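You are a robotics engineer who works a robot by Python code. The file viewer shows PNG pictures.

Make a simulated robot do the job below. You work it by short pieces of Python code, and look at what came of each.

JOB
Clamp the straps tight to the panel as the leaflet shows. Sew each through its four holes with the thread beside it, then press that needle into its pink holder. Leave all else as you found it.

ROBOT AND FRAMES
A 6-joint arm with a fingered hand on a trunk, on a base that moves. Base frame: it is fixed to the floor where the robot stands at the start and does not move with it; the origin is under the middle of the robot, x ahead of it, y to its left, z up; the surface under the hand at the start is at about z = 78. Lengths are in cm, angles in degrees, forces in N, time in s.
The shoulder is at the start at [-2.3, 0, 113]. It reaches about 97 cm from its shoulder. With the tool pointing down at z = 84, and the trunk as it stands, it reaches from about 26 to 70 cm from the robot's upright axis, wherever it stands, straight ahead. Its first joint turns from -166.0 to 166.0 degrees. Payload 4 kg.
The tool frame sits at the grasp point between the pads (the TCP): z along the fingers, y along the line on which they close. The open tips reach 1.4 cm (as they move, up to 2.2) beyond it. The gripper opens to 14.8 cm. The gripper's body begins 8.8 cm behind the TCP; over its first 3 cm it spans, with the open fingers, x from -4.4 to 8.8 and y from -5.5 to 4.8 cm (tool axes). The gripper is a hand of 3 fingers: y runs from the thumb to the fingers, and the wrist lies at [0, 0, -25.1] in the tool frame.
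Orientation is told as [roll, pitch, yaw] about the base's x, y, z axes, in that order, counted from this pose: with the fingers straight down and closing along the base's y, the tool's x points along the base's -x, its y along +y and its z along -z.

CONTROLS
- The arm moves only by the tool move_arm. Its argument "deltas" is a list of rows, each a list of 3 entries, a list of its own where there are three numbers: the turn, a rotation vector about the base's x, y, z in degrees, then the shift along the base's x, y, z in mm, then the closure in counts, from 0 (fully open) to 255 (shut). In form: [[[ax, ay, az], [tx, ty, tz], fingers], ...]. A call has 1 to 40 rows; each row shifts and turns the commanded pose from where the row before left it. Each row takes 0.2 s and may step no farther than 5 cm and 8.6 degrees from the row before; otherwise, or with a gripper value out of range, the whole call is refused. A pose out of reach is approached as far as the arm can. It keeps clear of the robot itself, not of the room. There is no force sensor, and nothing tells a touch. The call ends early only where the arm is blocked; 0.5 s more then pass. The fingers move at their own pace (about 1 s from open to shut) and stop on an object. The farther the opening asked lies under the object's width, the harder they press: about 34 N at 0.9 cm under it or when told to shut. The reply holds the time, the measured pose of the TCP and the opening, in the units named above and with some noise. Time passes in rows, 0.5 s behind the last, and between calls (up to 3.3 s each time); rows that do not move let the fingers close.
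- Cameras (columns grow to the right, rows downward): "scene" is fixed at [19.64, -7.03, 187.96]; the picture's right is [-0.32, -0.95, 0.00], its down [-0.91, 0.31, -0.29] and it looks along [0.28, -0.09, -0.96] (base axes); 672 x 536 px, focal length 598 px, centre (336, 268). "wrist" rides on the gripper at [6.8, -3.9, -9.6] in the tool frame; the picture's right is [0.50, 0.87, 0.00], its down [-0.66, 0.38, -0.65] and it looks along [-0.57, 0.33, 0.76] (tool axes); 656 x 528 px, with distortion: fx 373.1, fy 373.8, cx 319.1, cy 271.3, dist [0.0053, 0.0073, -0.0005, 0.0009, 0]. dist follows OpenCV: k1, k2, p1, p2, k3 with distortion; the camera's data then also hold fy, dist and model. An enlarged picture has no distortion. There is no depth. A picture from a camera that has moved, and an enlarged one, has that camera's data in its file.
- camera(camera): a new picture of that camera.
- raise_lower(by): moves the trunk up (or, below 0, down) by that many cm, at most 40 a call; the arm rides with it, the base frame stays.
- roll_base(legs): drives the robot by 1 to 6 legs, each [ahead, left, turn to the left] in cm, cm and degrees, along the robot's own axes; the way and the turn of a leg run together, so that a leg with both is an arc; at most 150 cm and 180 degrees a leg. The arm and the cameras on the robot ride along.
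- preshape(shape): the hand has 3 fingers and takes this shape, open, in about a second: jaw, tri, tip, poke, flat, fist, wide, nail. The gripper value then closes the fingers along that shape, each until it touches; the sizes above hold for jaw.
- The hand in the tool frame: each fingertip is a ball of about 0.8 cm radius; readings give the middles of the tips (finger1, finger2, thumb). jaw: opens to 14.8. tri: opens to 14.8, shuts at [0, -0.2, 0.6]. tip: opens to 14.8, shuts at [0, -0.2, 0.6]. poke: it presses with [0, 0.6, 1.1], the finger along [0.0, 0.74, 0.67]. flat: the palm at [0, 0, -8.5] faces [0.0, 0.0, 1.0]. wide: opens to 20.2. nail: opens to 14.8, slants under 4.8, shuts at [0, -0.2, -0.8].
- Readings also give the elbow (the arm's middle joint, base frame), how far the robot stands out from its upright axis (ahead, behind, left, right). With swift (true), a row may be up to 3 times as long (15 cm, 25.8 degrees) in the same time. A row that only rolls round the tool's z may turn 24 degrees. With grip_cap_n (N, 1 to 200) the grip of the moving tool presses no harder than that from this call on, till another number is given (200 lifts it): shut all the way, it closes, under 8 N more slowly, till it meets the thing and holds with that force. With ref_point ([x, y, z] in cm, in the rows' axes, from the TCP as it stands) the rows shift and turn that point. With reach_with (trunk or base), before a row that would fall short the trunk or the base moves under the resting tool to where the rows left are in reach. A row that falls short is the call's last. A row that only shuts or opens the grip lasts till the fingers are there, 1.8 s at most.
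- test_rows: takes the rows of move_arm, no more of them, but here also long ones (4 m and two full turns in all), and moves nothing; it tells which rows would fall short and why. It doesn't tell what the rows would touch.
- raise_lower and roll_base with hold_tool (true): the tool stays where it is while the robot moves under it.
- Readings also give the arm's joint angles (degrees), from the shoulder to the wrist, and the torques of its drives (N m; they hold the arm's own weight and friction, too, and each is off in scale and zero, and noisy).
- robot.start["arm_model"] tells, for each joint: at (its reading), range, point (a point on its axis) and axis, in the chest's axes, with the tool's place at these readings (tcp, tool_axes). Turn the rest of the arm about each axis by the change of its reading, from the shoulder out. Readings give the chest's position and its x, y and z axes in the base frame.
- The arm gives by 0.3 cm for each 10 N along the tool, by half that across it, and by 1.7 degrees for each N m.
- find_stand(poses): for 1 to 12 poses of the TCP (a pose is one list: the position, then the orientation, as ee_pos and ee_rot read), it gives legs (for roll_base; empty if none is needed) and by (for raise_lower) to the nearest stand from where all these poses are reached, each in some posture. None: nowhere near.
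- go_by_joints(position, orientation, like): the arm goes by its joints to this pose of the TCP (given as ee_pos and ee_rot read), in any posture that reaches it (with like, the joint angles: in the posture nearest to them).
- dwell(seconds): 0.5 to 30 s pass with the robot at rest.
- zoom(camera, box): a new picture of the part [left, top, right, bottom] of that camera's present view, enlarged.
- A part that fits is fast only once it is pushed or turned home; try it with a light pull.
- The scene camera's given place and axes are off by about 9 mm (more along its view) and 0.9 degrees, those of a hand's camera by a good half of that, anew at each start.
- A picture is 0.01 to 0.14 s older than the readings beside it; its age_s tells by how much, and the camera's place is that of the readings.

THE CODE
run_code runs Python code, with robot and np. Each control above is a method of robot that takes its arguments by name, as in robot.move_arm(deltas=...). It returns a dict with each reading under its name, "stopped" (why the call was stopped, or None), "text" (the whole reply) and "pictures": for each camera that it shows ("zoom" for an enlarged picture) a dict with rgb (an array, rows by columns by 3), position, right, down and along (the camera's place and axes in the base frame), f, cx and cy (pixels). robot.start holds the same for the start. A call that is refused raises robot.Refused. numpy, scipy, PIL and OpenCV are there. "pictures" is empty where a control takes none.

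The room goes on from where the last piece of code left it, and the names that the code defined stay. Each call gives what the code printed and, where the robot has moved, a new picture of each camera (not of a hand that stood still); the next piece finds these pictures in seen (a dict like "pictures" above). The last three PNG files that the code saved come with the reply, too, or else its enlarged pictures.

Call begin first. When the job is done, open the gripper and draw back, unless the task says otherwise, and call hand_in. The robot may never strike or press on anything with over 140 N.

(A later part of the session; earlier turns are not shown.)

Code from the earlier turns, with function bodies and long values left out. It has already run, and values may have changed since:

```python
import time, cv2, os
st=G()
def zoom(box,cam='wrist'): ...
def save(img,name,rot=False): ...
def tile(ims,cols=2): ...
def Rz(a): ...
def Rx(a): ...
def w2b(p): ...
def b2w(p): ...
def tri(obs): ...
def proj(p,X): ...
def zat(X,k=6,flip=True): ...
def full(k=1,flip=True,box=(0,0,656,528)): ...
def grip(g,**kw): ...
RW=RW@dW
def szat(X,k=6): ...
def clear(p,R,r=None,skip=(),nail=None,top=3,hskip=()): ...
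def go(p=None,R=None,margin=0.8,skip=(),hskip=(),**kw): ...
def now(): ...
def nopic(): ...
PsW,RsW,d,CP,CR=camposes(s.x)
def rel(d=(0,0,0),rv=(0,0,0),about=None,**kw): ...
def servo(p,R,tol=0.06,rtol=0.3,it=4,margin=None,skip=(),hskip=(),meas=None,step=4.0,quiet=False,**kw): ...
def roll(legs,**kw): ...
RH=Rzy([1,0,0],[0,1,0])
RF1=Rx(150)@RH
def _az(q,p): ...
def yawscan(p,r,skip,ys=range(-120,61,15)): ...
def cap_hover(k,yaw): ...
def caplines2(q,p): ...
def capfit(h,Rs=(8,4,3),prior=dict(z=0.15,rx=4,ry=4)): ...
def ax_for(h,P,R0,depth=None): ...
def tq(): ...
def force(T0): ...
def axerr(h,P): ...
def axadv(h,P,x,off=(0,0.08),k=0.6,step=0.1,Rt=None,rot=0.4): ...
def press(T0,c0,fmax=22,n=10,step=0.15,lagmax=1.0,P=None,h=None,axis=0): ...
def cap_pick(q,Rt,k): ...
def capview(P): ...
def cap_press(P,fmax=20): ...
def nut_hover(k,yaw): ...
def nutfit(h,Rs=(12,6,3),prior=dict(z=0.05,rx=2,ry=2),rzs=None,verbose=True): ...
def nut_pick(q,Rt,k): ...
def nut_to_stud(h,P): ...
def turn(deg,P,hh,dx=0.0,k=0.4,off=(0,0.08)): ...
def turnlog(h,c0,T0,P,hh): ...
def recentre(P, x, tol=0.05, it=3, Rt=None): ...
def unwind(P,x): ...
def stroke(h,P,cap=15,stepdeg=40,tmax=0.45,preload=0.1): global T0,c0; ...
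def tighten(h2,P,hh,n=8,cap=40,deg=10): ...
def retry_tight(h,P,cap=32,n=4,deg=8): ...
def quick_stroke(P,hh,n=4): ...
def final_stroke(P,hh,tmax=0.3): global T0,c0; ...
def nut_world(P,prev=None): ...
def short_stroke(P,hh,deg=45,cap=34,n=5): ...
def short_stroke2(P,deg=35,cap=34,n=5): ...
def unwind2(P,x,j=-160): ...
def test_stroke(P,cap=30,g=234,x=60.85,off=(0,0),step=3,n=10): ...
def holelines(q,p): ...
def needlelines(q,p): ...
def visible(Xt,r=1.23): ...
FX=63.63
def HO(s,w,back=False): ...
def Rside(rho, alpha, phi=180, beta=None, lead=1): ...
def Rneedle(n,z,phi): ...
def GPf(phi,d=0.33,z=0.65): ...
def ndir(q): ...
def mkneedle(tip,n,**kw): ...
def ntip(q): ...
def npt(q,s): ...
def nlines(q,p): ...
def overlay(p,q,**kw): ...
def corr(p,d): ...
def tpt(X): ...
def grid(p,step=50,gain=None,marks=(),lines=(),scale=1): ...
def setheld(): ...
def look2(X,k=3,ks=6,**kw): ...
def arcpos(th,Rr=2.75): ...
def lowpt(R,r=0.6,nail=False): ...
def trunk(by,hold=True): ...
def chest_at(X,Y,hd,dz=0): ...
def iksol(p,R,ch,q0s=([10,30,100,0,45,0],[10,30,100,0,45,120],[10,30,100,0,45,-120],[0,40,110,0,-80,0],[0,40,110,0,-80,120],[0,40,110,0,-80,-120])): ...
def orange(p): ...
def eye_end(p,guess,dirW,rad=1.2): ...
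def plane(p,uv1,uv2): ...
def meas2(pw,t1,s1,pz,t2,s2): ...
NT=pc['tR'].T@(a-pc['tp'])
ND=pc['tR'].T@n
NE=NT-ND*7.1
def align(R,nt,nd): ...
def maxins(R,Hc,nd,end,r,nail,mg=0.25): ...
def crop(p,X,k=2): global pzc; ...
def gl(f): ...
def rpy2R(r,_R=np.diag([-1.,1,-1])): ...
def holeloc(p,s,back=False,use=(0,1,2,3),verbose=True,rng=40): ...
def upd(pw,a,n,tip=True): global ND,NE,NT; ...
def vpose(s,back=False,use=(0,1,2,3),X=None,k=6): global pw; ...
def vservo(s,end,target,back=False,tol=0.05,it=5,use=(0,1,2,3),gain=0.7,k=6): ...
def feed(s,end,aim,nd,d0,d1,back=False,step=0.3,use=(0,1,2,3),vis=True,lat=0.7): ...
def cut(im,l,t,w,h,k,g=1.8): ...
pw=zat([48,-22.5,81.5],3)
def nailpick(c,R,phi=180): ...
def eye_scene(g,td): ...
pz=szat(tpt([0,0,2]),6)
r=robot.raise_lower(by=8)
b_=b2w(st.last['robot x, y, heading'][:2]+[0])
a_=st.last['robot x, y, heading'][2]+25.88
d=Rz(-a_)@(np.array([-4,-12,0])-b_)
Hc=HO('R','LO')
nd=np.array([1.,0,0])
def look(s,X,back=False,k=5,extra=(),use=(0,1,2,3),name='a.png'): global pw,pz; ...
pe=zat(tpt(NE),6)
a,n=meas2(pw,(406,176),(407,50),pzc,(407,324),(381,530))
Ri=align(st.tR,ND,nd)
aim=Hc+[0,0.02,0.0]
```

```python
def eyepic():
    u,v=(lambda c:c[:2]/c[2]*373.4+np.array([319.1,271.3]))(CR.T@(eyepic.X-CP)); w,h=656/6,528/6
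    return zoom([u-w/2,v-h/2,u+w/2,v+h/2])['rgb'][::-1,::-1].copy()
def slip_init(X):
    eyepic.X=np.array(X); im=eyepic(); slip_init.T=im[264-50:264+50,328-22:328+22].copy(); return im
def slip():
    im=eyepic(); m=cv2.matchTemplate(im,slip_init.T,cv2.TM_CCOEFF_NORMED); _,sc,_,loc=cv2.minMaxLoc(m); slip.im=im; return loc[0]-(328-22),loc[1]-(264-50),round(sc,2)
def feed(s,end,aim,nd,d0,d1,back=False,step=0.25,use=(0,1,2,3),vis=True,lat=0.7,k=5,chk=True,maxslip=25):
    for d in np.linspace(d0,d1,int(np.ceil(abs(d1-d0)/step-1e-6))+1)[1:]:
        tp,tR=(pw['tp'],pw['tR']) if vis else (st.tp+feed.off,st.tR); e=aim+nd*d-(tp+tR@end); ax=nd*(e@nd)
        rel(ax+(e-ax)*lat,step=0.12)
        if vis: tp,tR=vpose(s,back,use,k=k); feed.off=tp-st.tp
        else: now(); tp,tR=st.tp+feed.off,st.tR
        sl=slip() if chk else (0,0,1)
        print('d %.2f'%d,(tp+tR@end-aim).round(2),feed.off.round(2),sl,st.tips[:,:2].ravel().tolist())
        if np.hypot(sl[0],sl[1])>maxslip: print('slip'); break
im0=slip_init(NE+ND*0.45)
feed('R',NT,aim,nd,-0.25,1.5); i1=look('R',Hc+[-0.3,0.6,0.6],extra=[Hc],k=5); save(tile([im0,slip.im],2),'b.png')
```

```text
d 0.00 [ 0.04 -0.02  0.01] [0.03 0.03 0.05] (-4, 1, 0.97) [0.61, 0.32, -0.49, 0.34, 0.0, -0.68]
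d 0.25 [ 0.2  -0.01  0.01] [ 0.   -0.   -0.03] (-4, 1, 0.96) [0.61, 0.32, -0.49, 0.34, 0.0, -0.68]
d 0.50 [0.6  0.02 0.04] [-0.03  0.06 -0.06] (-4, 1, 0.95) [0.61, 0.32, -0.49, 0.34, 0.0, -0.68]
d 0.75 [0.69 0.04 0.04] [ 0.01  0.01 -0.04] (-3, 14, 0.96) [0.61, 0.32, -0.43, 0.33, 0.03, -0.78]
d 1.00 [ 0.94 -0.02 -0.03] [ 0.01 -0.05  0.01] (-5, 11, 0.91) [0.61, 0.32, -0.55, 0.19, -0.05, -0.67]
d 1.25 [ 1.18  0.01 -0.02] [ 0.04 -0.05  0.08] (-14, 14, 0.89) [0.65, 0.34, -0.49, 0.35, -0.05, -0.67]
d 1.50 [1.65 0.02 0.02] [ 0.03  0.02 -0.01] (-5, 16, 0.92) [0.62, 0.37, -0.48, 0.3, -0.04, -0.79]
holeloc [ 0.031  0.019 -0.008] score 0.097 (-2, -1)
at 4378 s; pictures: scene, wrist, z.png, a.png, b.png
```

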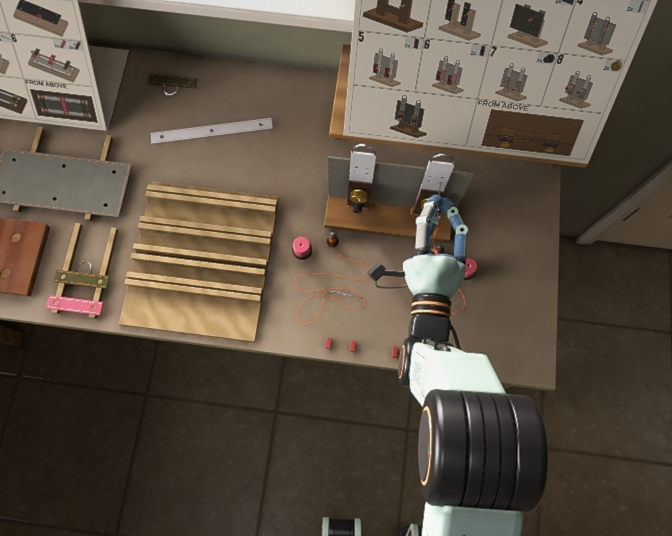

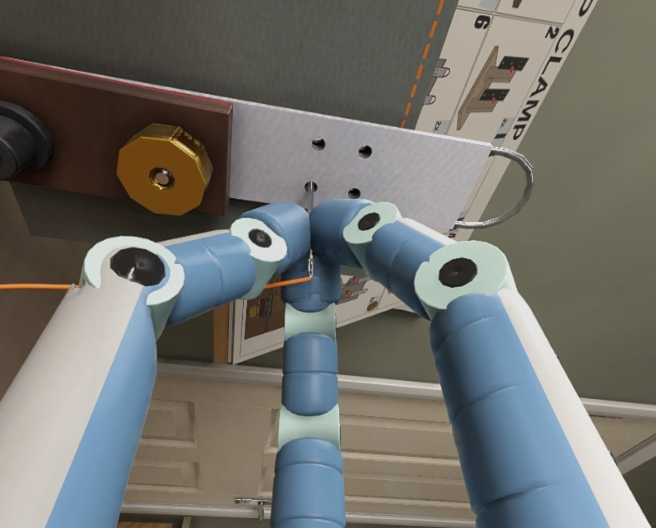

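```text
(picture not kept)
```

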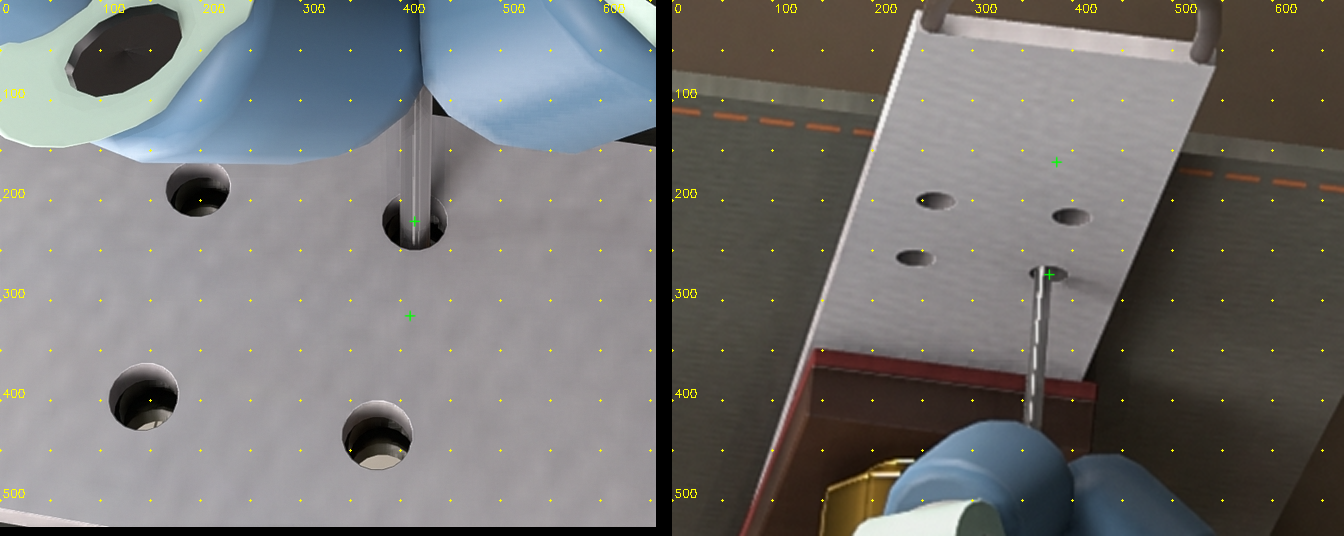

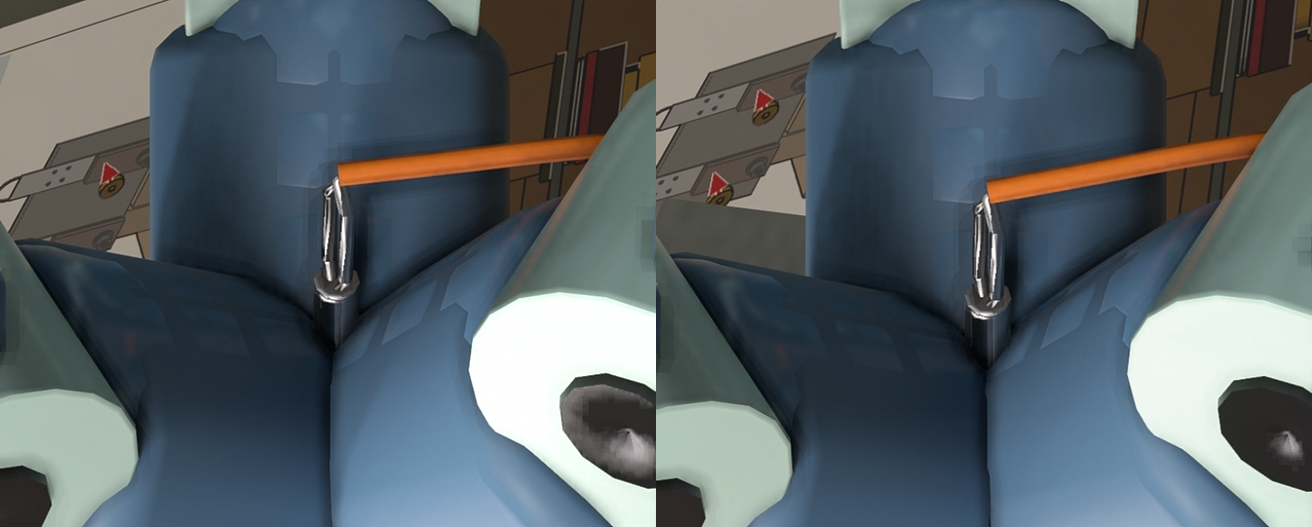

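```python
print(maxins(st.tR,Hc,nd,NT,0.6,False,0.15),maxins(st.tR,Hc,nd,NT,1.4,False,0.1))
aim=Hc+[0,0.07,0]
feed('R',NT,aim,nd,1.65,4.2,vis=False,step=0.4,maxslip=45)
pw=zat(Hc+[-1.5,0,0],2.5); pz=szat(Hc,6); nopic(); save(tile([grid(pw),grid(crop(pz,Hc+[1.5,0,0]))],2),'a.png')
```

```text
(np.float64(4.4), ('SR', 'thtip')) (np.float64(4.45), ('SR', 'thtip'))
d 2.01 [ 1.99 -0.06 -0.06] [ 0.03  0.02 -0.01] (-6, 3, 0.84) [0.62, 0.37, -0.61, 0.3, -0.04, -0.79]
d 2.38 [2.28 0.05 0.01] [ 0.03  0.02 -0.01] (-185, -49, 0.34) [0.46, 0.26, -0.34, 0.09, 0.0, -0.75]
slip
at 4386 s; pictures: scene, wrist, z.png, a.png
```

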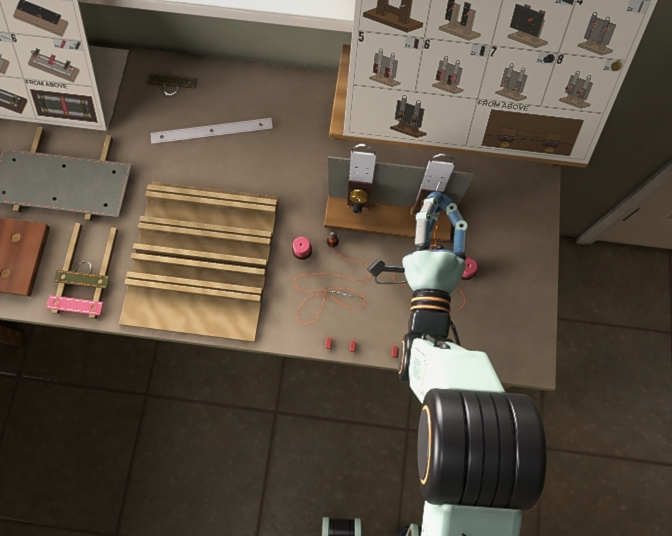

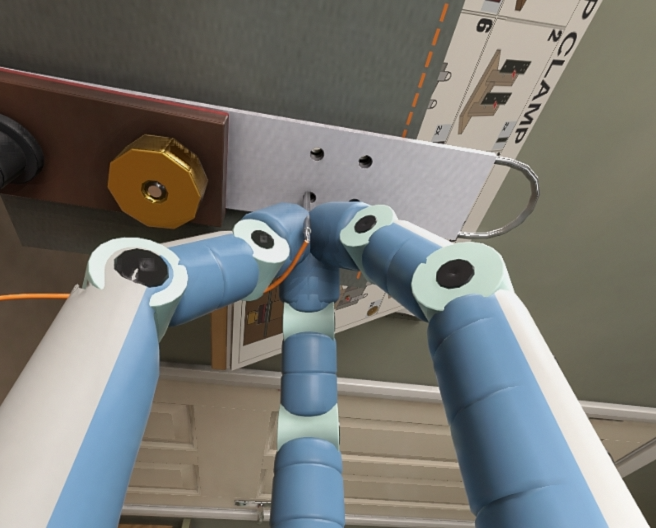

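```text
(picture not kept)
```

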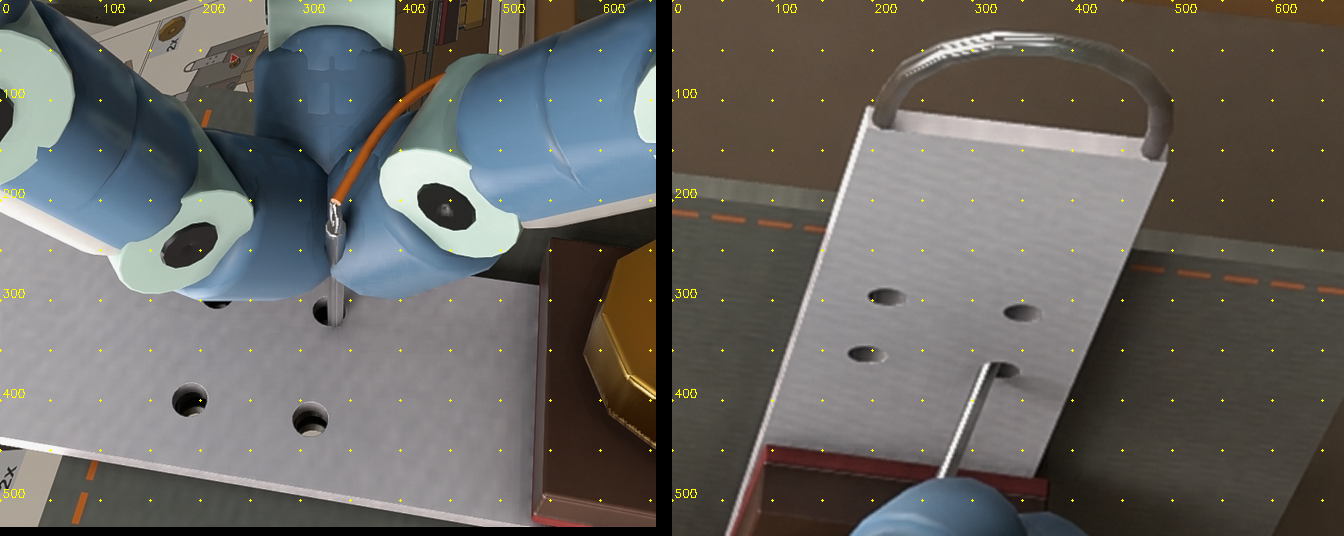

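```python
st.held=None; rel([0,-0.7,0],step=0.15); now(); pA=zat(Hc+[-2,0,0],2.5)
grip(200,grip_cap_n=4); robot.dwell(seconds=1); now(); pB=zat(Hc+[-2,0,0],2.5); pz=szat(Hc,6)
nopic(); save(tile([grid(pA),grid(pB),grid(crop(pz,Hc+[-2,0,0]))],2),'a.png')
```

```text
at 4395 s; pictures: scene, wrist, z.png, a.png
```

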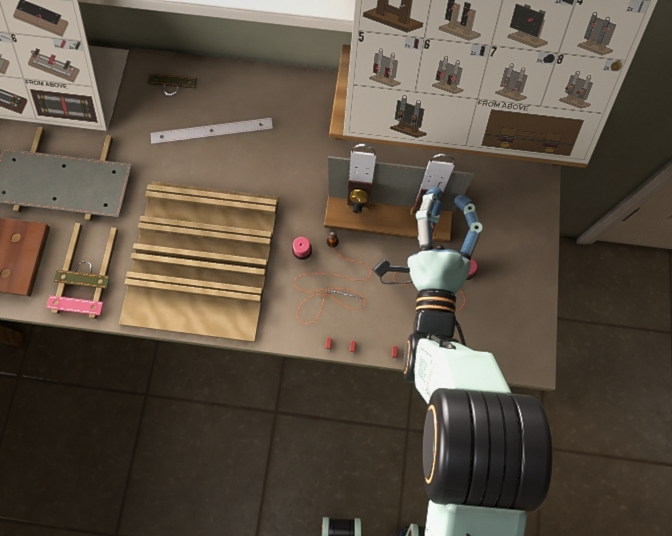

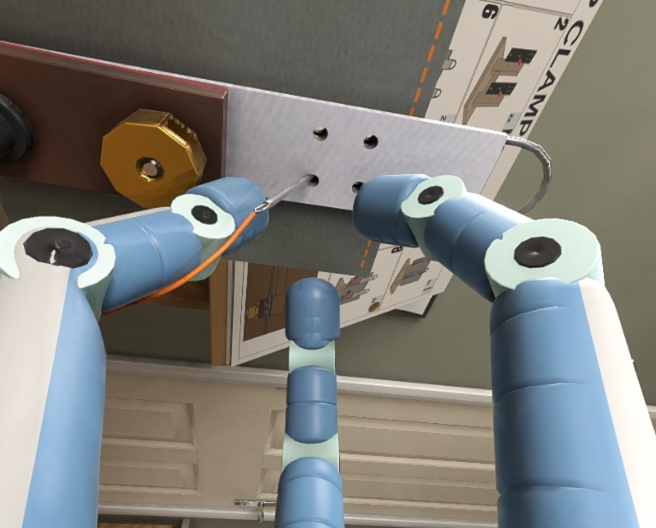

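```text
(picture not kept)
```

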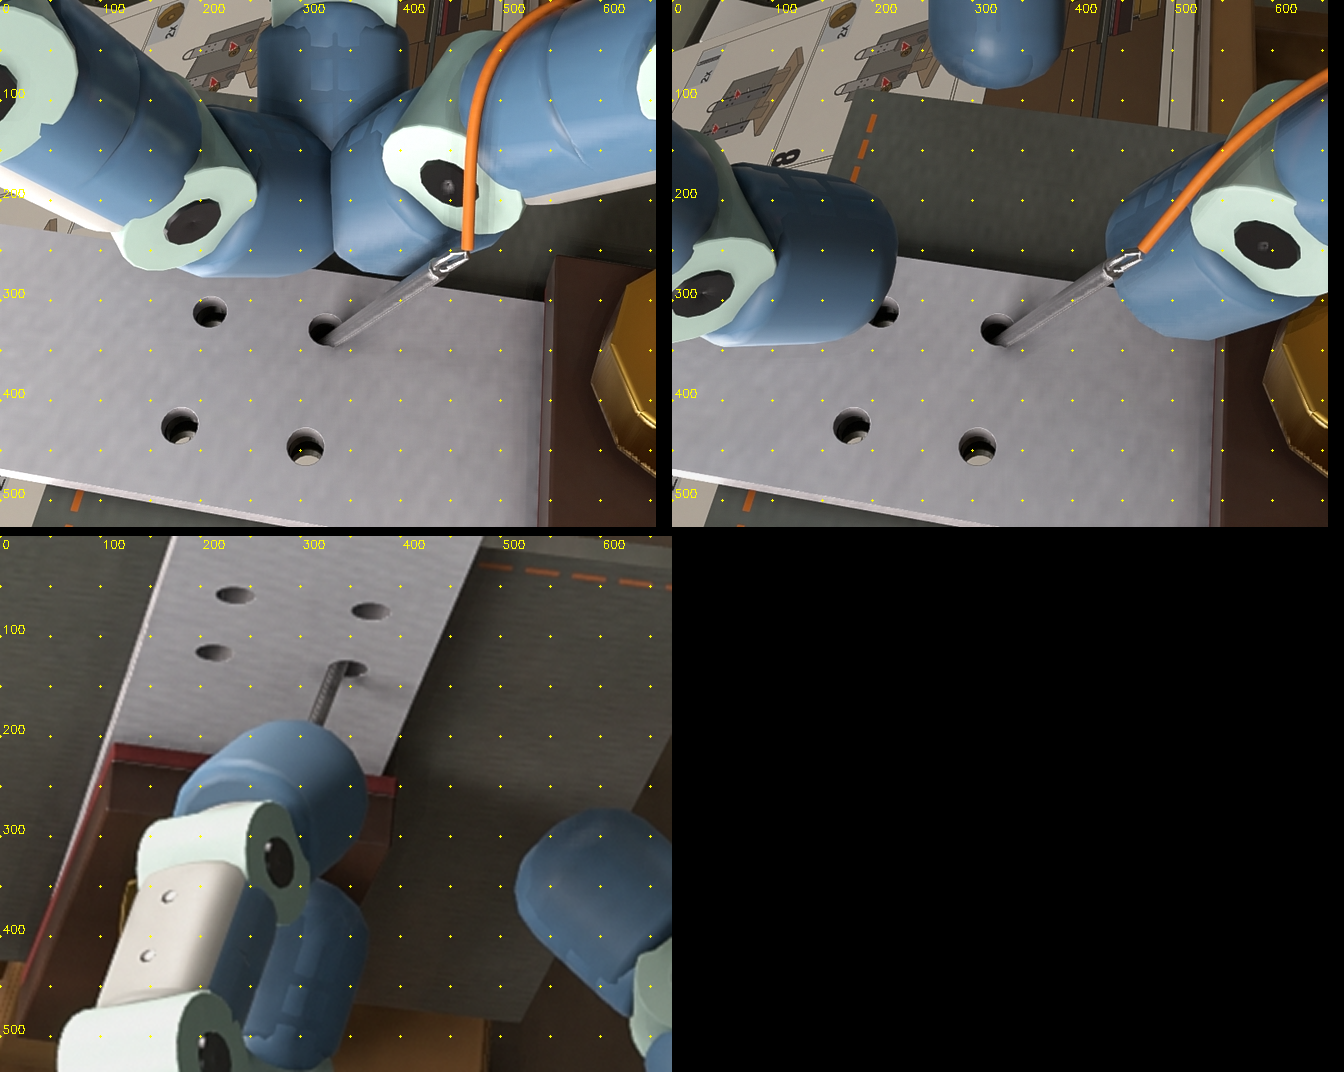

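```python
pB=holeloc(pB,'R')
rel([0,-0.8,0],step=0.2); rel([-5,0,0.5],step=0.4); now(); pw=holeloc(zat(Hc+[-2,0.5,-0.3],3),'R'); pz=szat(Hc+[-2,0,0],6)
nopic(); save(tile([grid(pw),grid(crop(pz,Hc+[-2.5,0.5,-0.5]))],2),'a.png')
```

```text
holeloc [-0.006  0.054 -0.015] score 0.081 (-1, -2)
holeloc [ 0.01   0.035 -0.016] score 0.085 (-1, -2)
at 4403 s; pictures: scene, wrist, z.png, a.png
```

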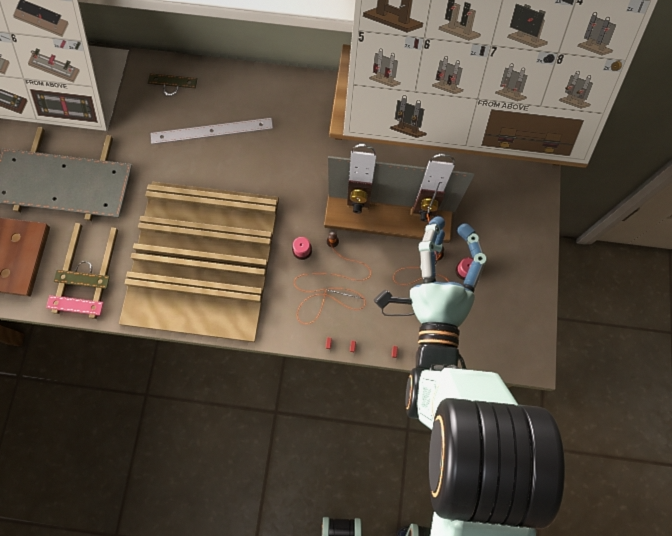

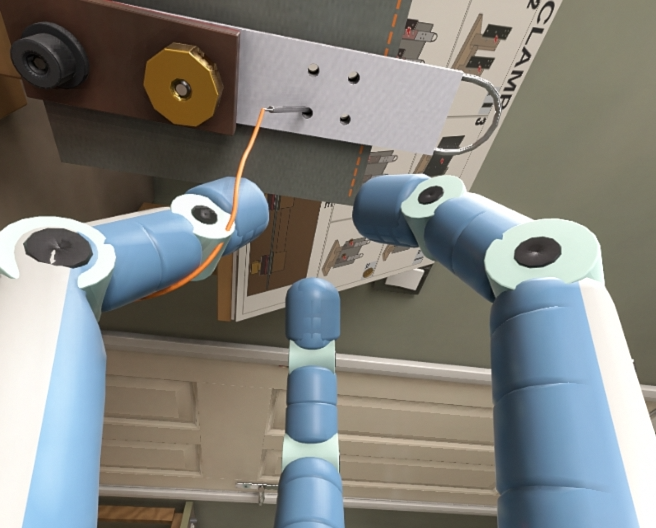

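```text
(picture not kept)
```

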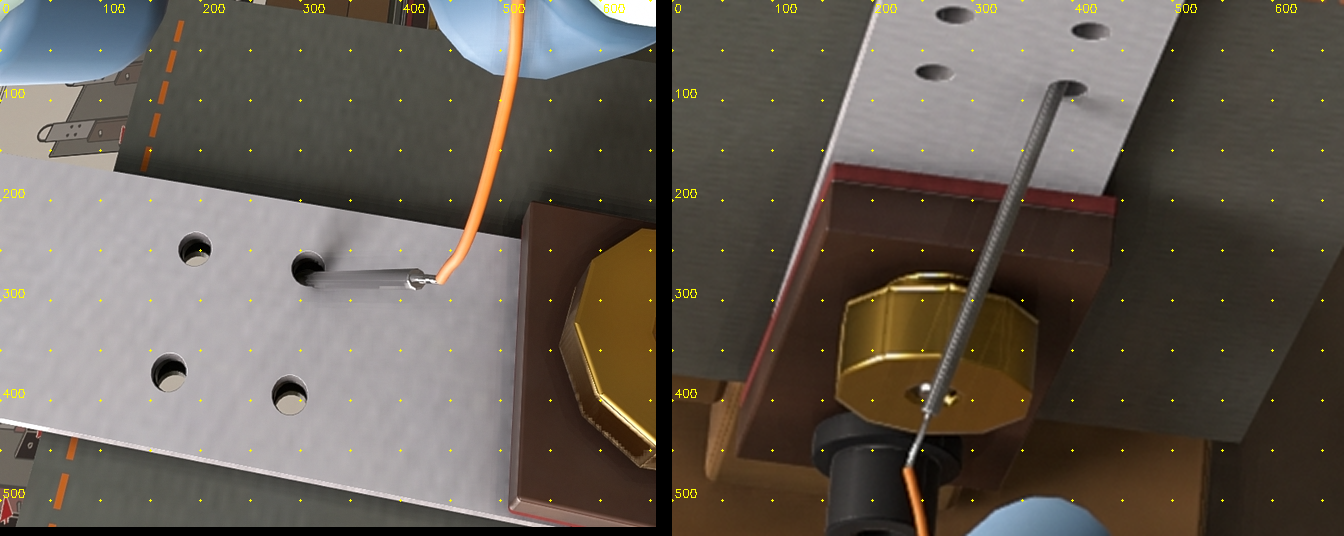

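```python
e,u=meas2(pw,(438,281),(315,280),pzc,(236,467),(386,88)); n=-u; m=e+n*(FX-e[0])/n[0]; print('mouth',(m-Hc).round(2),'out',np.linalg.norm(m-e).round(2),tri([(pB,468,252),(pzc,236,467)]))
Rg=align(Rx(110)@RH,np.array([0,0,1.]),n); c=e+n*1.5; pg=c-Rg@[0,0,0.6]
print(clear(pg,Rg,r=2.0)); print(np.degrees(np.arccos(n[0])))
```

```text
end [58.574 -8.685 95.924] [0.009, 0.009] dir [-0.927  0.247 -0.281] | tool [ 2.16 -3.06  3.68] [ 0.144 -0.34  -0.929]
mouth [ 0.    0.14 -0.07] out 5.45 (array([58.588, -8.685, 95.902]), [0.014, 0.014])
[(-0.41, 'nutR', 'thtip'), (0.72, 'studRU', 'thtip'), (0.77, 'BR', 'thtip')]
21.977385977857303
at 4403 s; pictures: none, as the robot has not moved
```

```python
print(st.tp.round(2)); go([53.5,-7.5,95.5],quiet=True,step=0.4); go([51.5,-4,95.5],quiet=True,step=0.4); now()
p1=full(); pz=szat(Hc+[-4,0,-3],5)
nopic(); save(tile([grid(p1),grid(pz,marks=[e])],2),'a.png')
```

```text
[ 54.88 -11.82  98.03]
at 4414 s; pictures: scene, wrist, z.png, a.png
```

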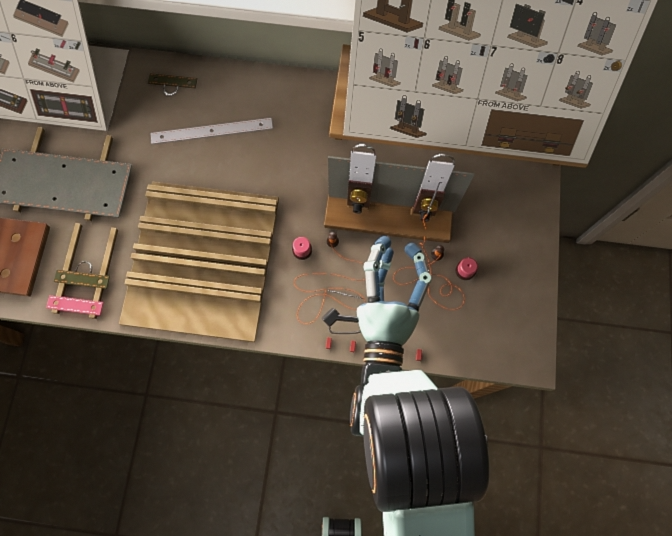

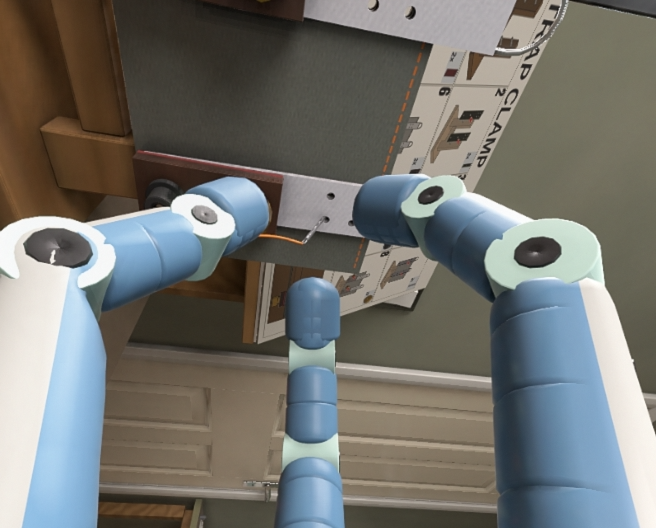

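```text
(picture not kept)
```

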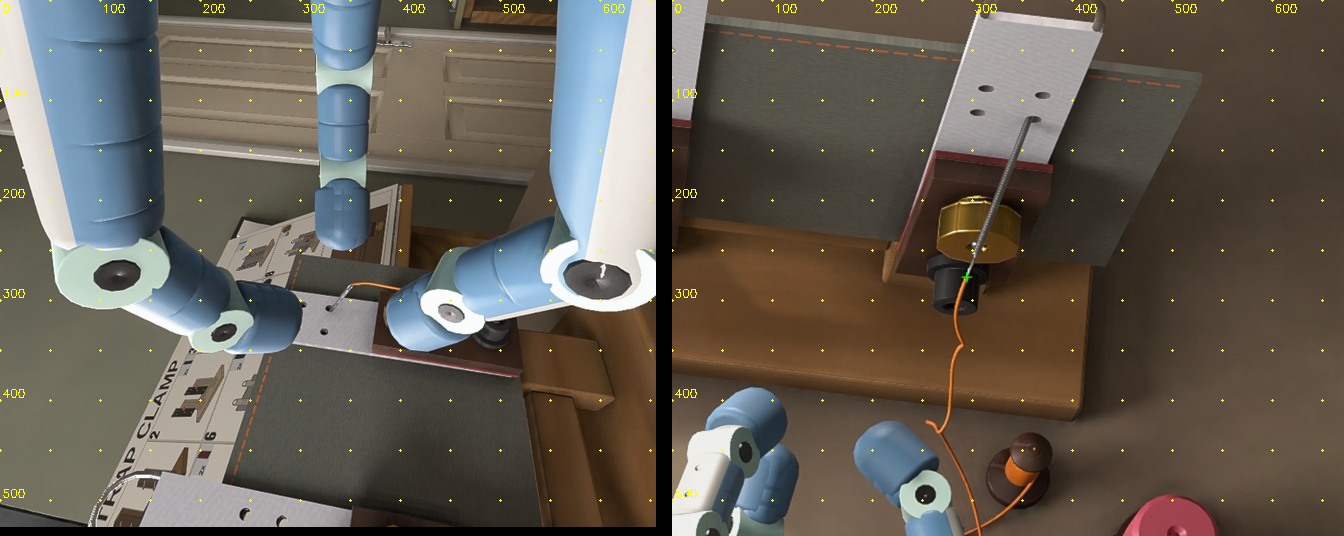

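```python
c=e+n*1.5
for f in(0,0.5,0.8,1):
    nz=n*f+np.array([1,0,0])*(1-f); nz/=np.linalg.norm(nz); Rg=align(RF1,np.array([0,0,1.]),nz); print(f,clear(c-Rg@[0,0,0.6],Rg,r=1.9))
nz=n*0.7+np.array([0.3,0,0]); nz/=np.linalg.norm(nz); Rg=align(RF1,np.array([0,0,1.]),nz); pg=c-Rg@[0,0,0.6]
grip(212); go(pg-nz*4.5,Rg,quiet=True,step=0.8); servo(pg-nz*3,Rg,tol=0.1,it=2,step=0.4); print(st.last['joint angles'])
look('R',Hc+[-2.5,0.7,-0.7],extra=[e,m],k=3)
None
```

```text
0 [(0.74, 'nutR', 'f2tip'), (1.73, 'BR', 'f2tip'), (2.0, 'studRU', 'f2tip')]
0.5 [(0.74, 'nutR', 'thtip'), (1.39, 'BR', 'thtip'), (2.02, 'studRU', 'f2tip')]
0.8 [(0.71, 'nutR', 'thtip'), (1.22, 'BR', 'thtip'), (1.89, 'RR', 'thtip')]
1 [(0.71, 'nutR', 'thtip'), (1.12, 'BR', 'thtip'), (1.78, 'RR', 'thtip')]
servo 2 at [56.5  -8.31 95.6 ] err [-0.01 -0.11  0.03] [-0.24 -0.19  0.1 ] w 2.32
[-9.7, 54.1, 0.0, 110.1, 21.5, -95.1, 57.1]
holeloc [ 0.021  0.027 -0.003] score 0.104 (-2, 0)
at 4424 s; pictures: scene, wrist, z.png, a.png
```

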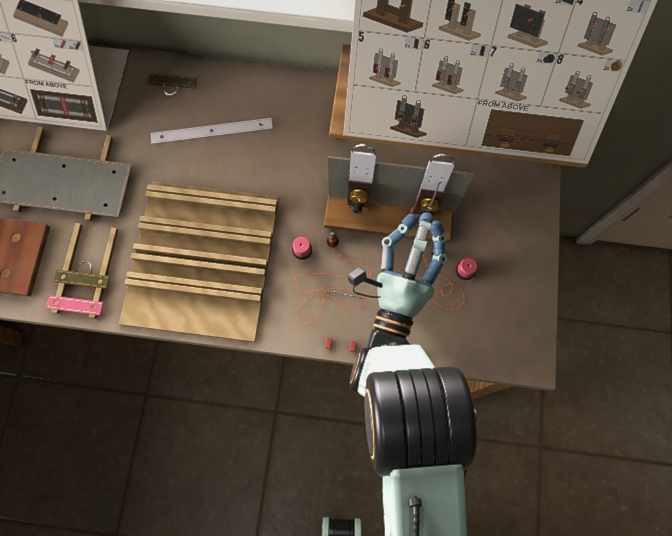

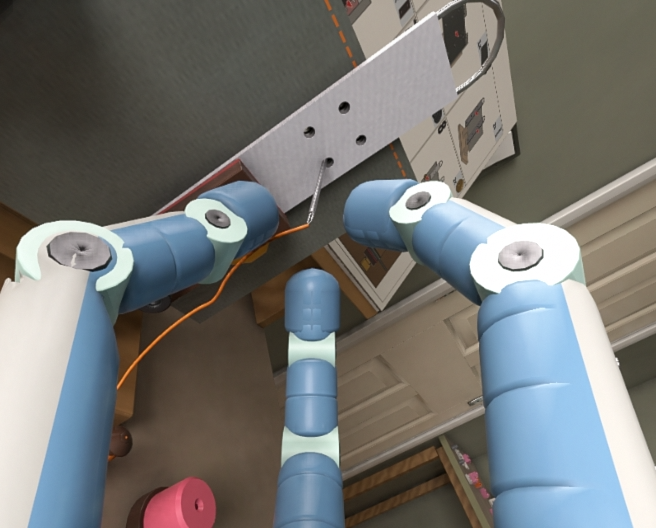

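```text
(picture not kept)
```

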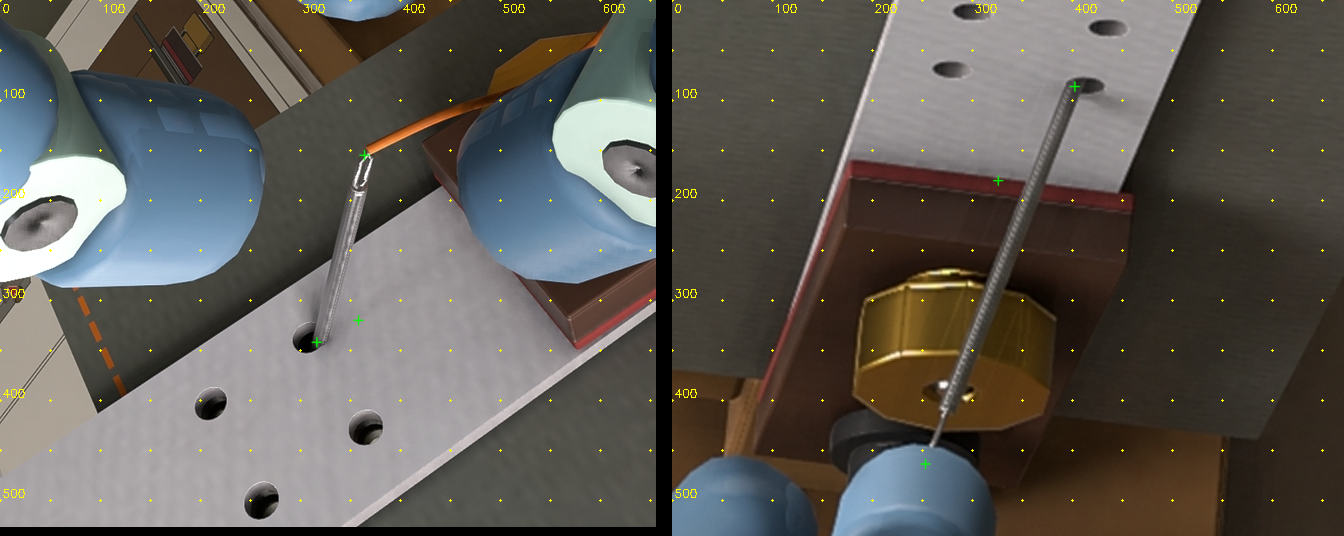

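```python
servo(pg-nz*1.0,Rg,tol=0.1,it=1,step=0.3); d=vservo('R',np.array([0,0,0.6]),c,tol=0.07,it=4,k=4)
grip(234,grip_cap_n=3); now(); pA=zat(c,3); print(st.tips.tolist())
grip(255,grip_cap_n=3); robot.dwell(seconds=1); now(); pB=zat(c,3); print(st.tips.tolist())
nopic(); save(tile([grid(pA,marks=[e,c,m]),grid(pB,marks=[e,c,m])],2),'a.png')
```

```text
servo 1 at [58.48 -8.87 95.96] err [-0.06  0.1   0.06] [ 0.07  0.24 -0.06] w 2.32
vservo 1 left [ 0.032  0.001 -0.044] corr [-0.03  0.01  0.02]
[[1.29, 0.77, 0.58], [-1.25, 0.69, 0.56], [0.01, -1.33, 0.57]]
[[0.67, 0.45, 0.59], [-0.7, 0.3, 0.64], [-0.05, -0.71, 0.54]]
at 4439 s; pictures: scene, wrist, z.png, a.png
```

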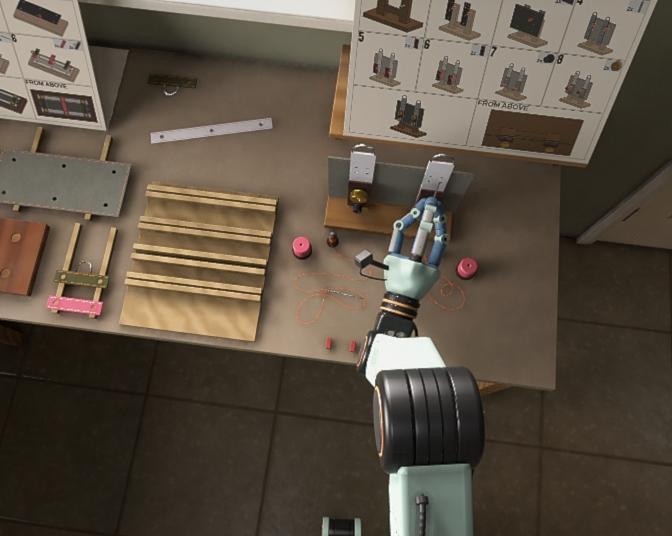

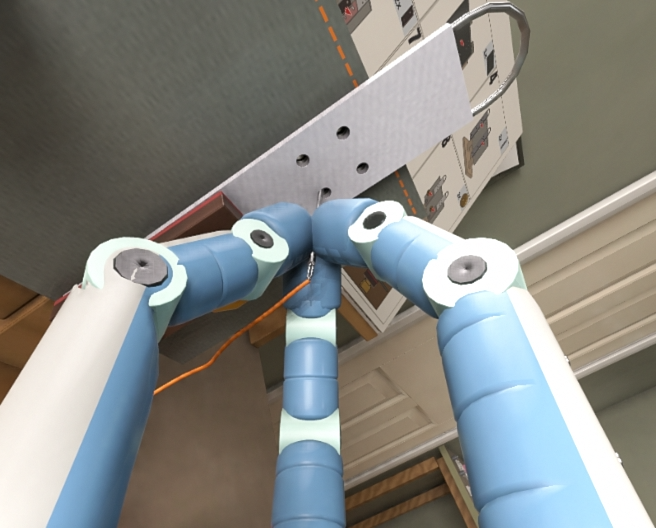

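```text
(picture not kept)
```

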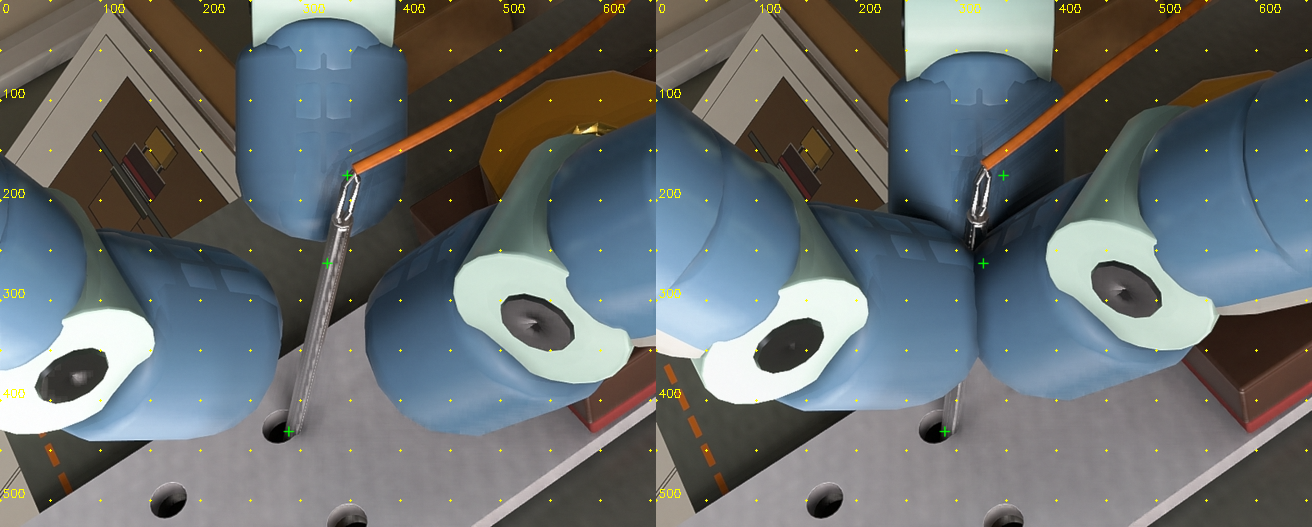

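```python
GC=np.array([0,0,0.6])
def regrip_pose(Hm,out_eye):
    # needle runs from the grip centre through the hole centre Hm; out_eye = length behind the grip centre
    global ND,NE,NT
    tp,tR=pw['tp'],pw['tR']; cg=tp+tR@GC; n1=(Hm-cg)/np.linalg.norm(Hm-cg); ND=tR.T@n1; NE=GC-ND*out_eye; NT=NE+ND*7.1; return n1
def swing(n1,nd,Hm,steps=3):
    v=np.cross(n1,nd); ang=np.degrees(np.arctan2(np.linalg.norm(v),n1@nd)); v=v/np.linalg.norm(v)
    for i in range(steps): rel([0,0,0],v*ang/steps,about=Hm,astep=1.5,step=0.3); now()
vpose('R',k=4); Hm=Hc+[0.45,0.02,0]; n1=regrip_pose(Hm,1.5); print(n1,ND); im0=slip_init(NE+ND*0.45)
swing(n1,nd,Hm); print(slip(),st.tips.tolist()); vpose('R',k=4); print((pw['tp']+pw['tR']@NT-Hc).round(2),(pw['tR']@ND).round(3))
i1=look('R',Hc+[-0.8,0.6,0.6],extra=[Hc],k=4); save(tile([im0,slip.im],2),'b.png')
```

```text
[ 0.935 -0.246  0.257] [0.01  0.093 0.996]
(4, 0, 0.57) [[0.67, 0.45, 0.59], [-0.68, 0.4, 0.61], [-0.05, -0.71, 0.54]]
[ 1.62  0.13 -0.01] [ 1.     0.    -0.002]
holeloc [ 0.015 -0.     0.022] score 0.089 (3, 1)
at 4451 s; pictures: scene, wrist, z.png, a.png, b.png
```

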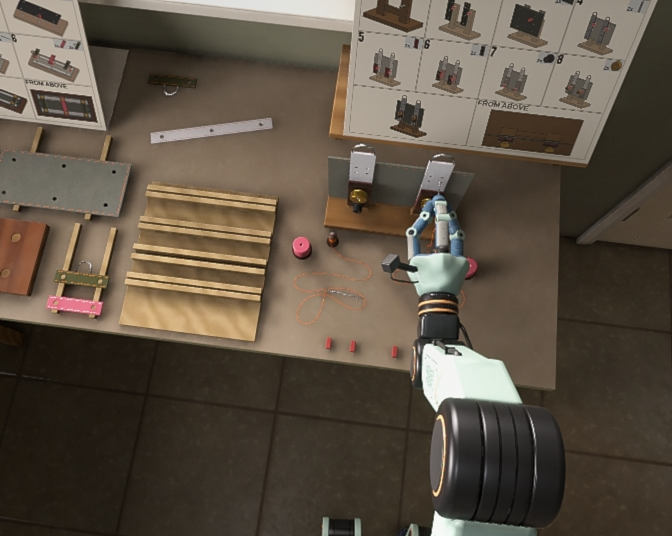

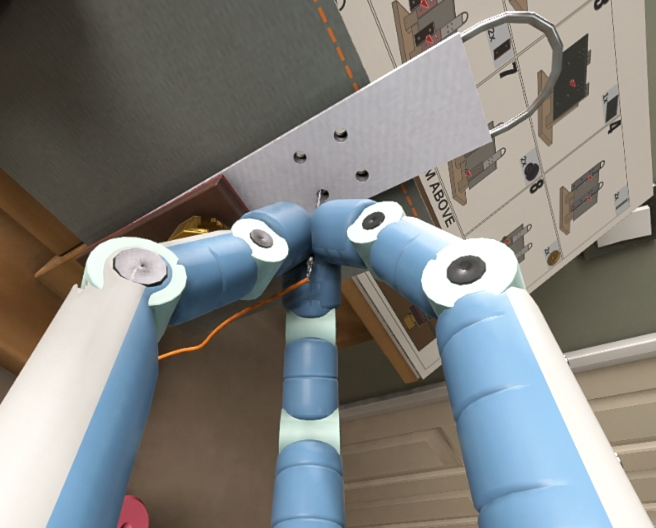

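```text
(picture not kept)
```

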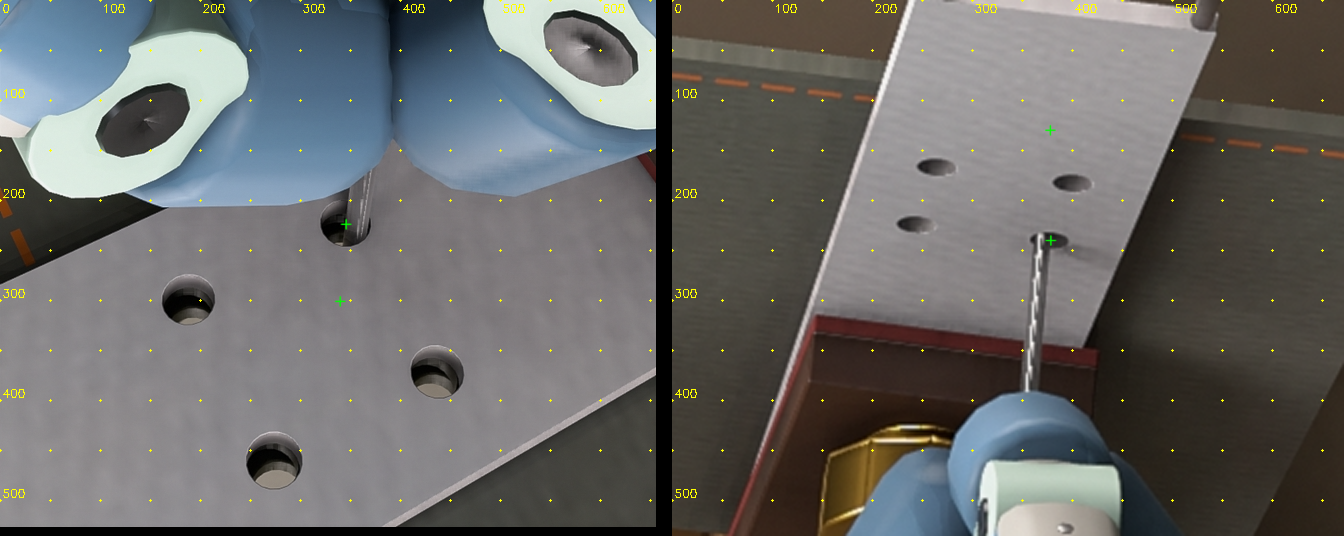

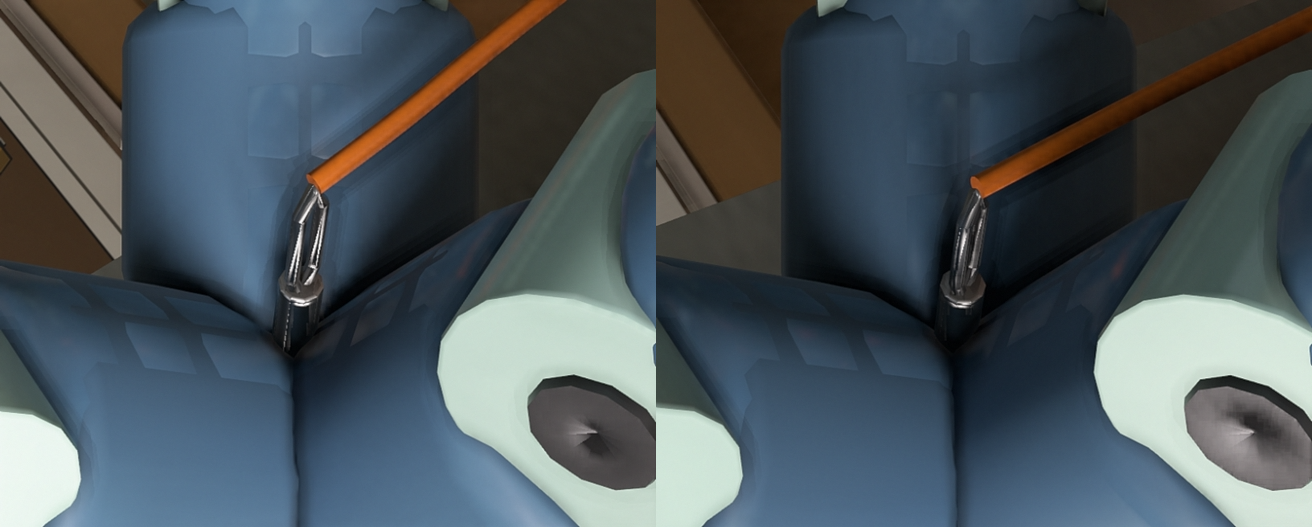

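```python
def slip_init(X):
    eyepic.X=np.array(X); im=eyepic(); slip_init.T=im[264-50:264+50,328-35:328+35].copy(); return im
def slip():
    im=eyepic(); sub=im[264-50-90:264+50+90,328-35-70:328+35+70]; m_=cv2.matchTemplate(sub,slip_init.T,cv2.TM_CCOEFF_NORMED); _,sc,_,loc=cv2.minMaxLoc(m_); slip.im=im; return loc[0]-70,loc[1]-90,round(sc,2)
im0=slip_init(NE+ND*0.45); aim=Hc+[0,0.05,0]; feed.off=pw['tp']-st.tp; print(maxins(st.tR,Hc,nd,NT,0.8,False,0.15))
feed('R',NT,aim,nd,1.62,4.3,vis=False,step=0.35,maxslip=40)
pw=zat(Hc+[-1.5,0,0],2.5); pz=szat(Hc,6); nopic(); save(tile([grid(pw),grid(crop(pz,Hc+[1.5,0,0]))],2),'a.png')
```

```text
(np.float64(4.45), ('SR', 'f1tip'))
d 1.96 [ 1.93  0.02 -0.02] [ 0.01 -0.    0.02] (3, -1, 0.93) [0.72, 0.35, -0.68, 0.4, 0.02, -0.66]
d 2.29 [ 2.29 -0.11  0.04] [ 0.01 -0.    0.02] (-1, -5, 0.85) [0.6, 0.42, -0.68, 0.4, 0.03, -0.77]
d 2.62 [ 2.67 -0.05 -0.07] [ 0.01 -0.    0.02] (4, -11, 0.88) [0.54, 0.27, -0.66, 0.29, 0.03, -0.55]
d 2.96 [ 2.85 -0.05 -0.02] [ 0.01 -0.    0.02] (-1, -18, 0.85) [0.6, 0.34, -0.66, 0.29, 0.03, -0.55]
d 3.29 [3.53 0.12 0.02] [ 0.01 -0.    0.02] (-3, -4, 0.86) [0.57, 0.18, -0.59, 0.31, 0.03, -0.55]
d 3.63 [ 3.45  0.07 -0.1 ] [ 0.01 -0.    0.02] (-3, -14, 0.87) [0.5, 0.43, -0.62, 0.45, 0.03, -0.55]
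d 3.96 [4.02 0.06 0.05] [ 0.01 -0.    0.02] (-3, -12, 0.89) [0.5, 0.43, -0.62, 0.45, 0.03, -0.55]
d 4.30 [ 4.25 -0.04  0.01] [ 0.01 -0.    0.02] (-13, -10, 0.77) [0.63, 0.4, -0.61, 0.31, 0.03, -0.55]
at 4470 s; pictures: scene, wrist, z.png, a.png
```

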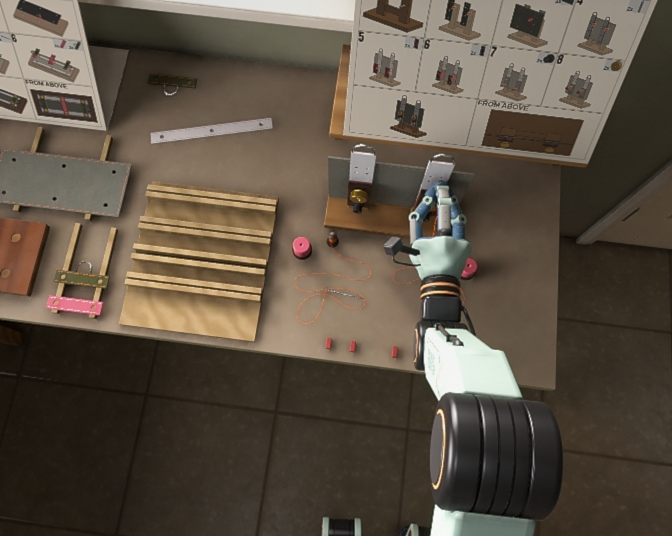

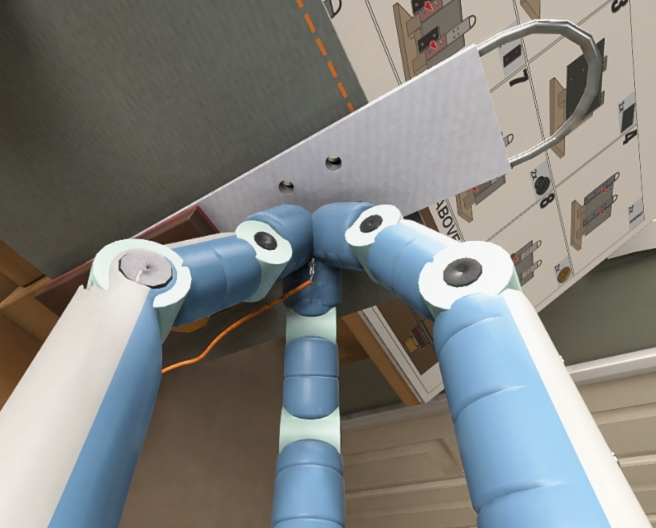

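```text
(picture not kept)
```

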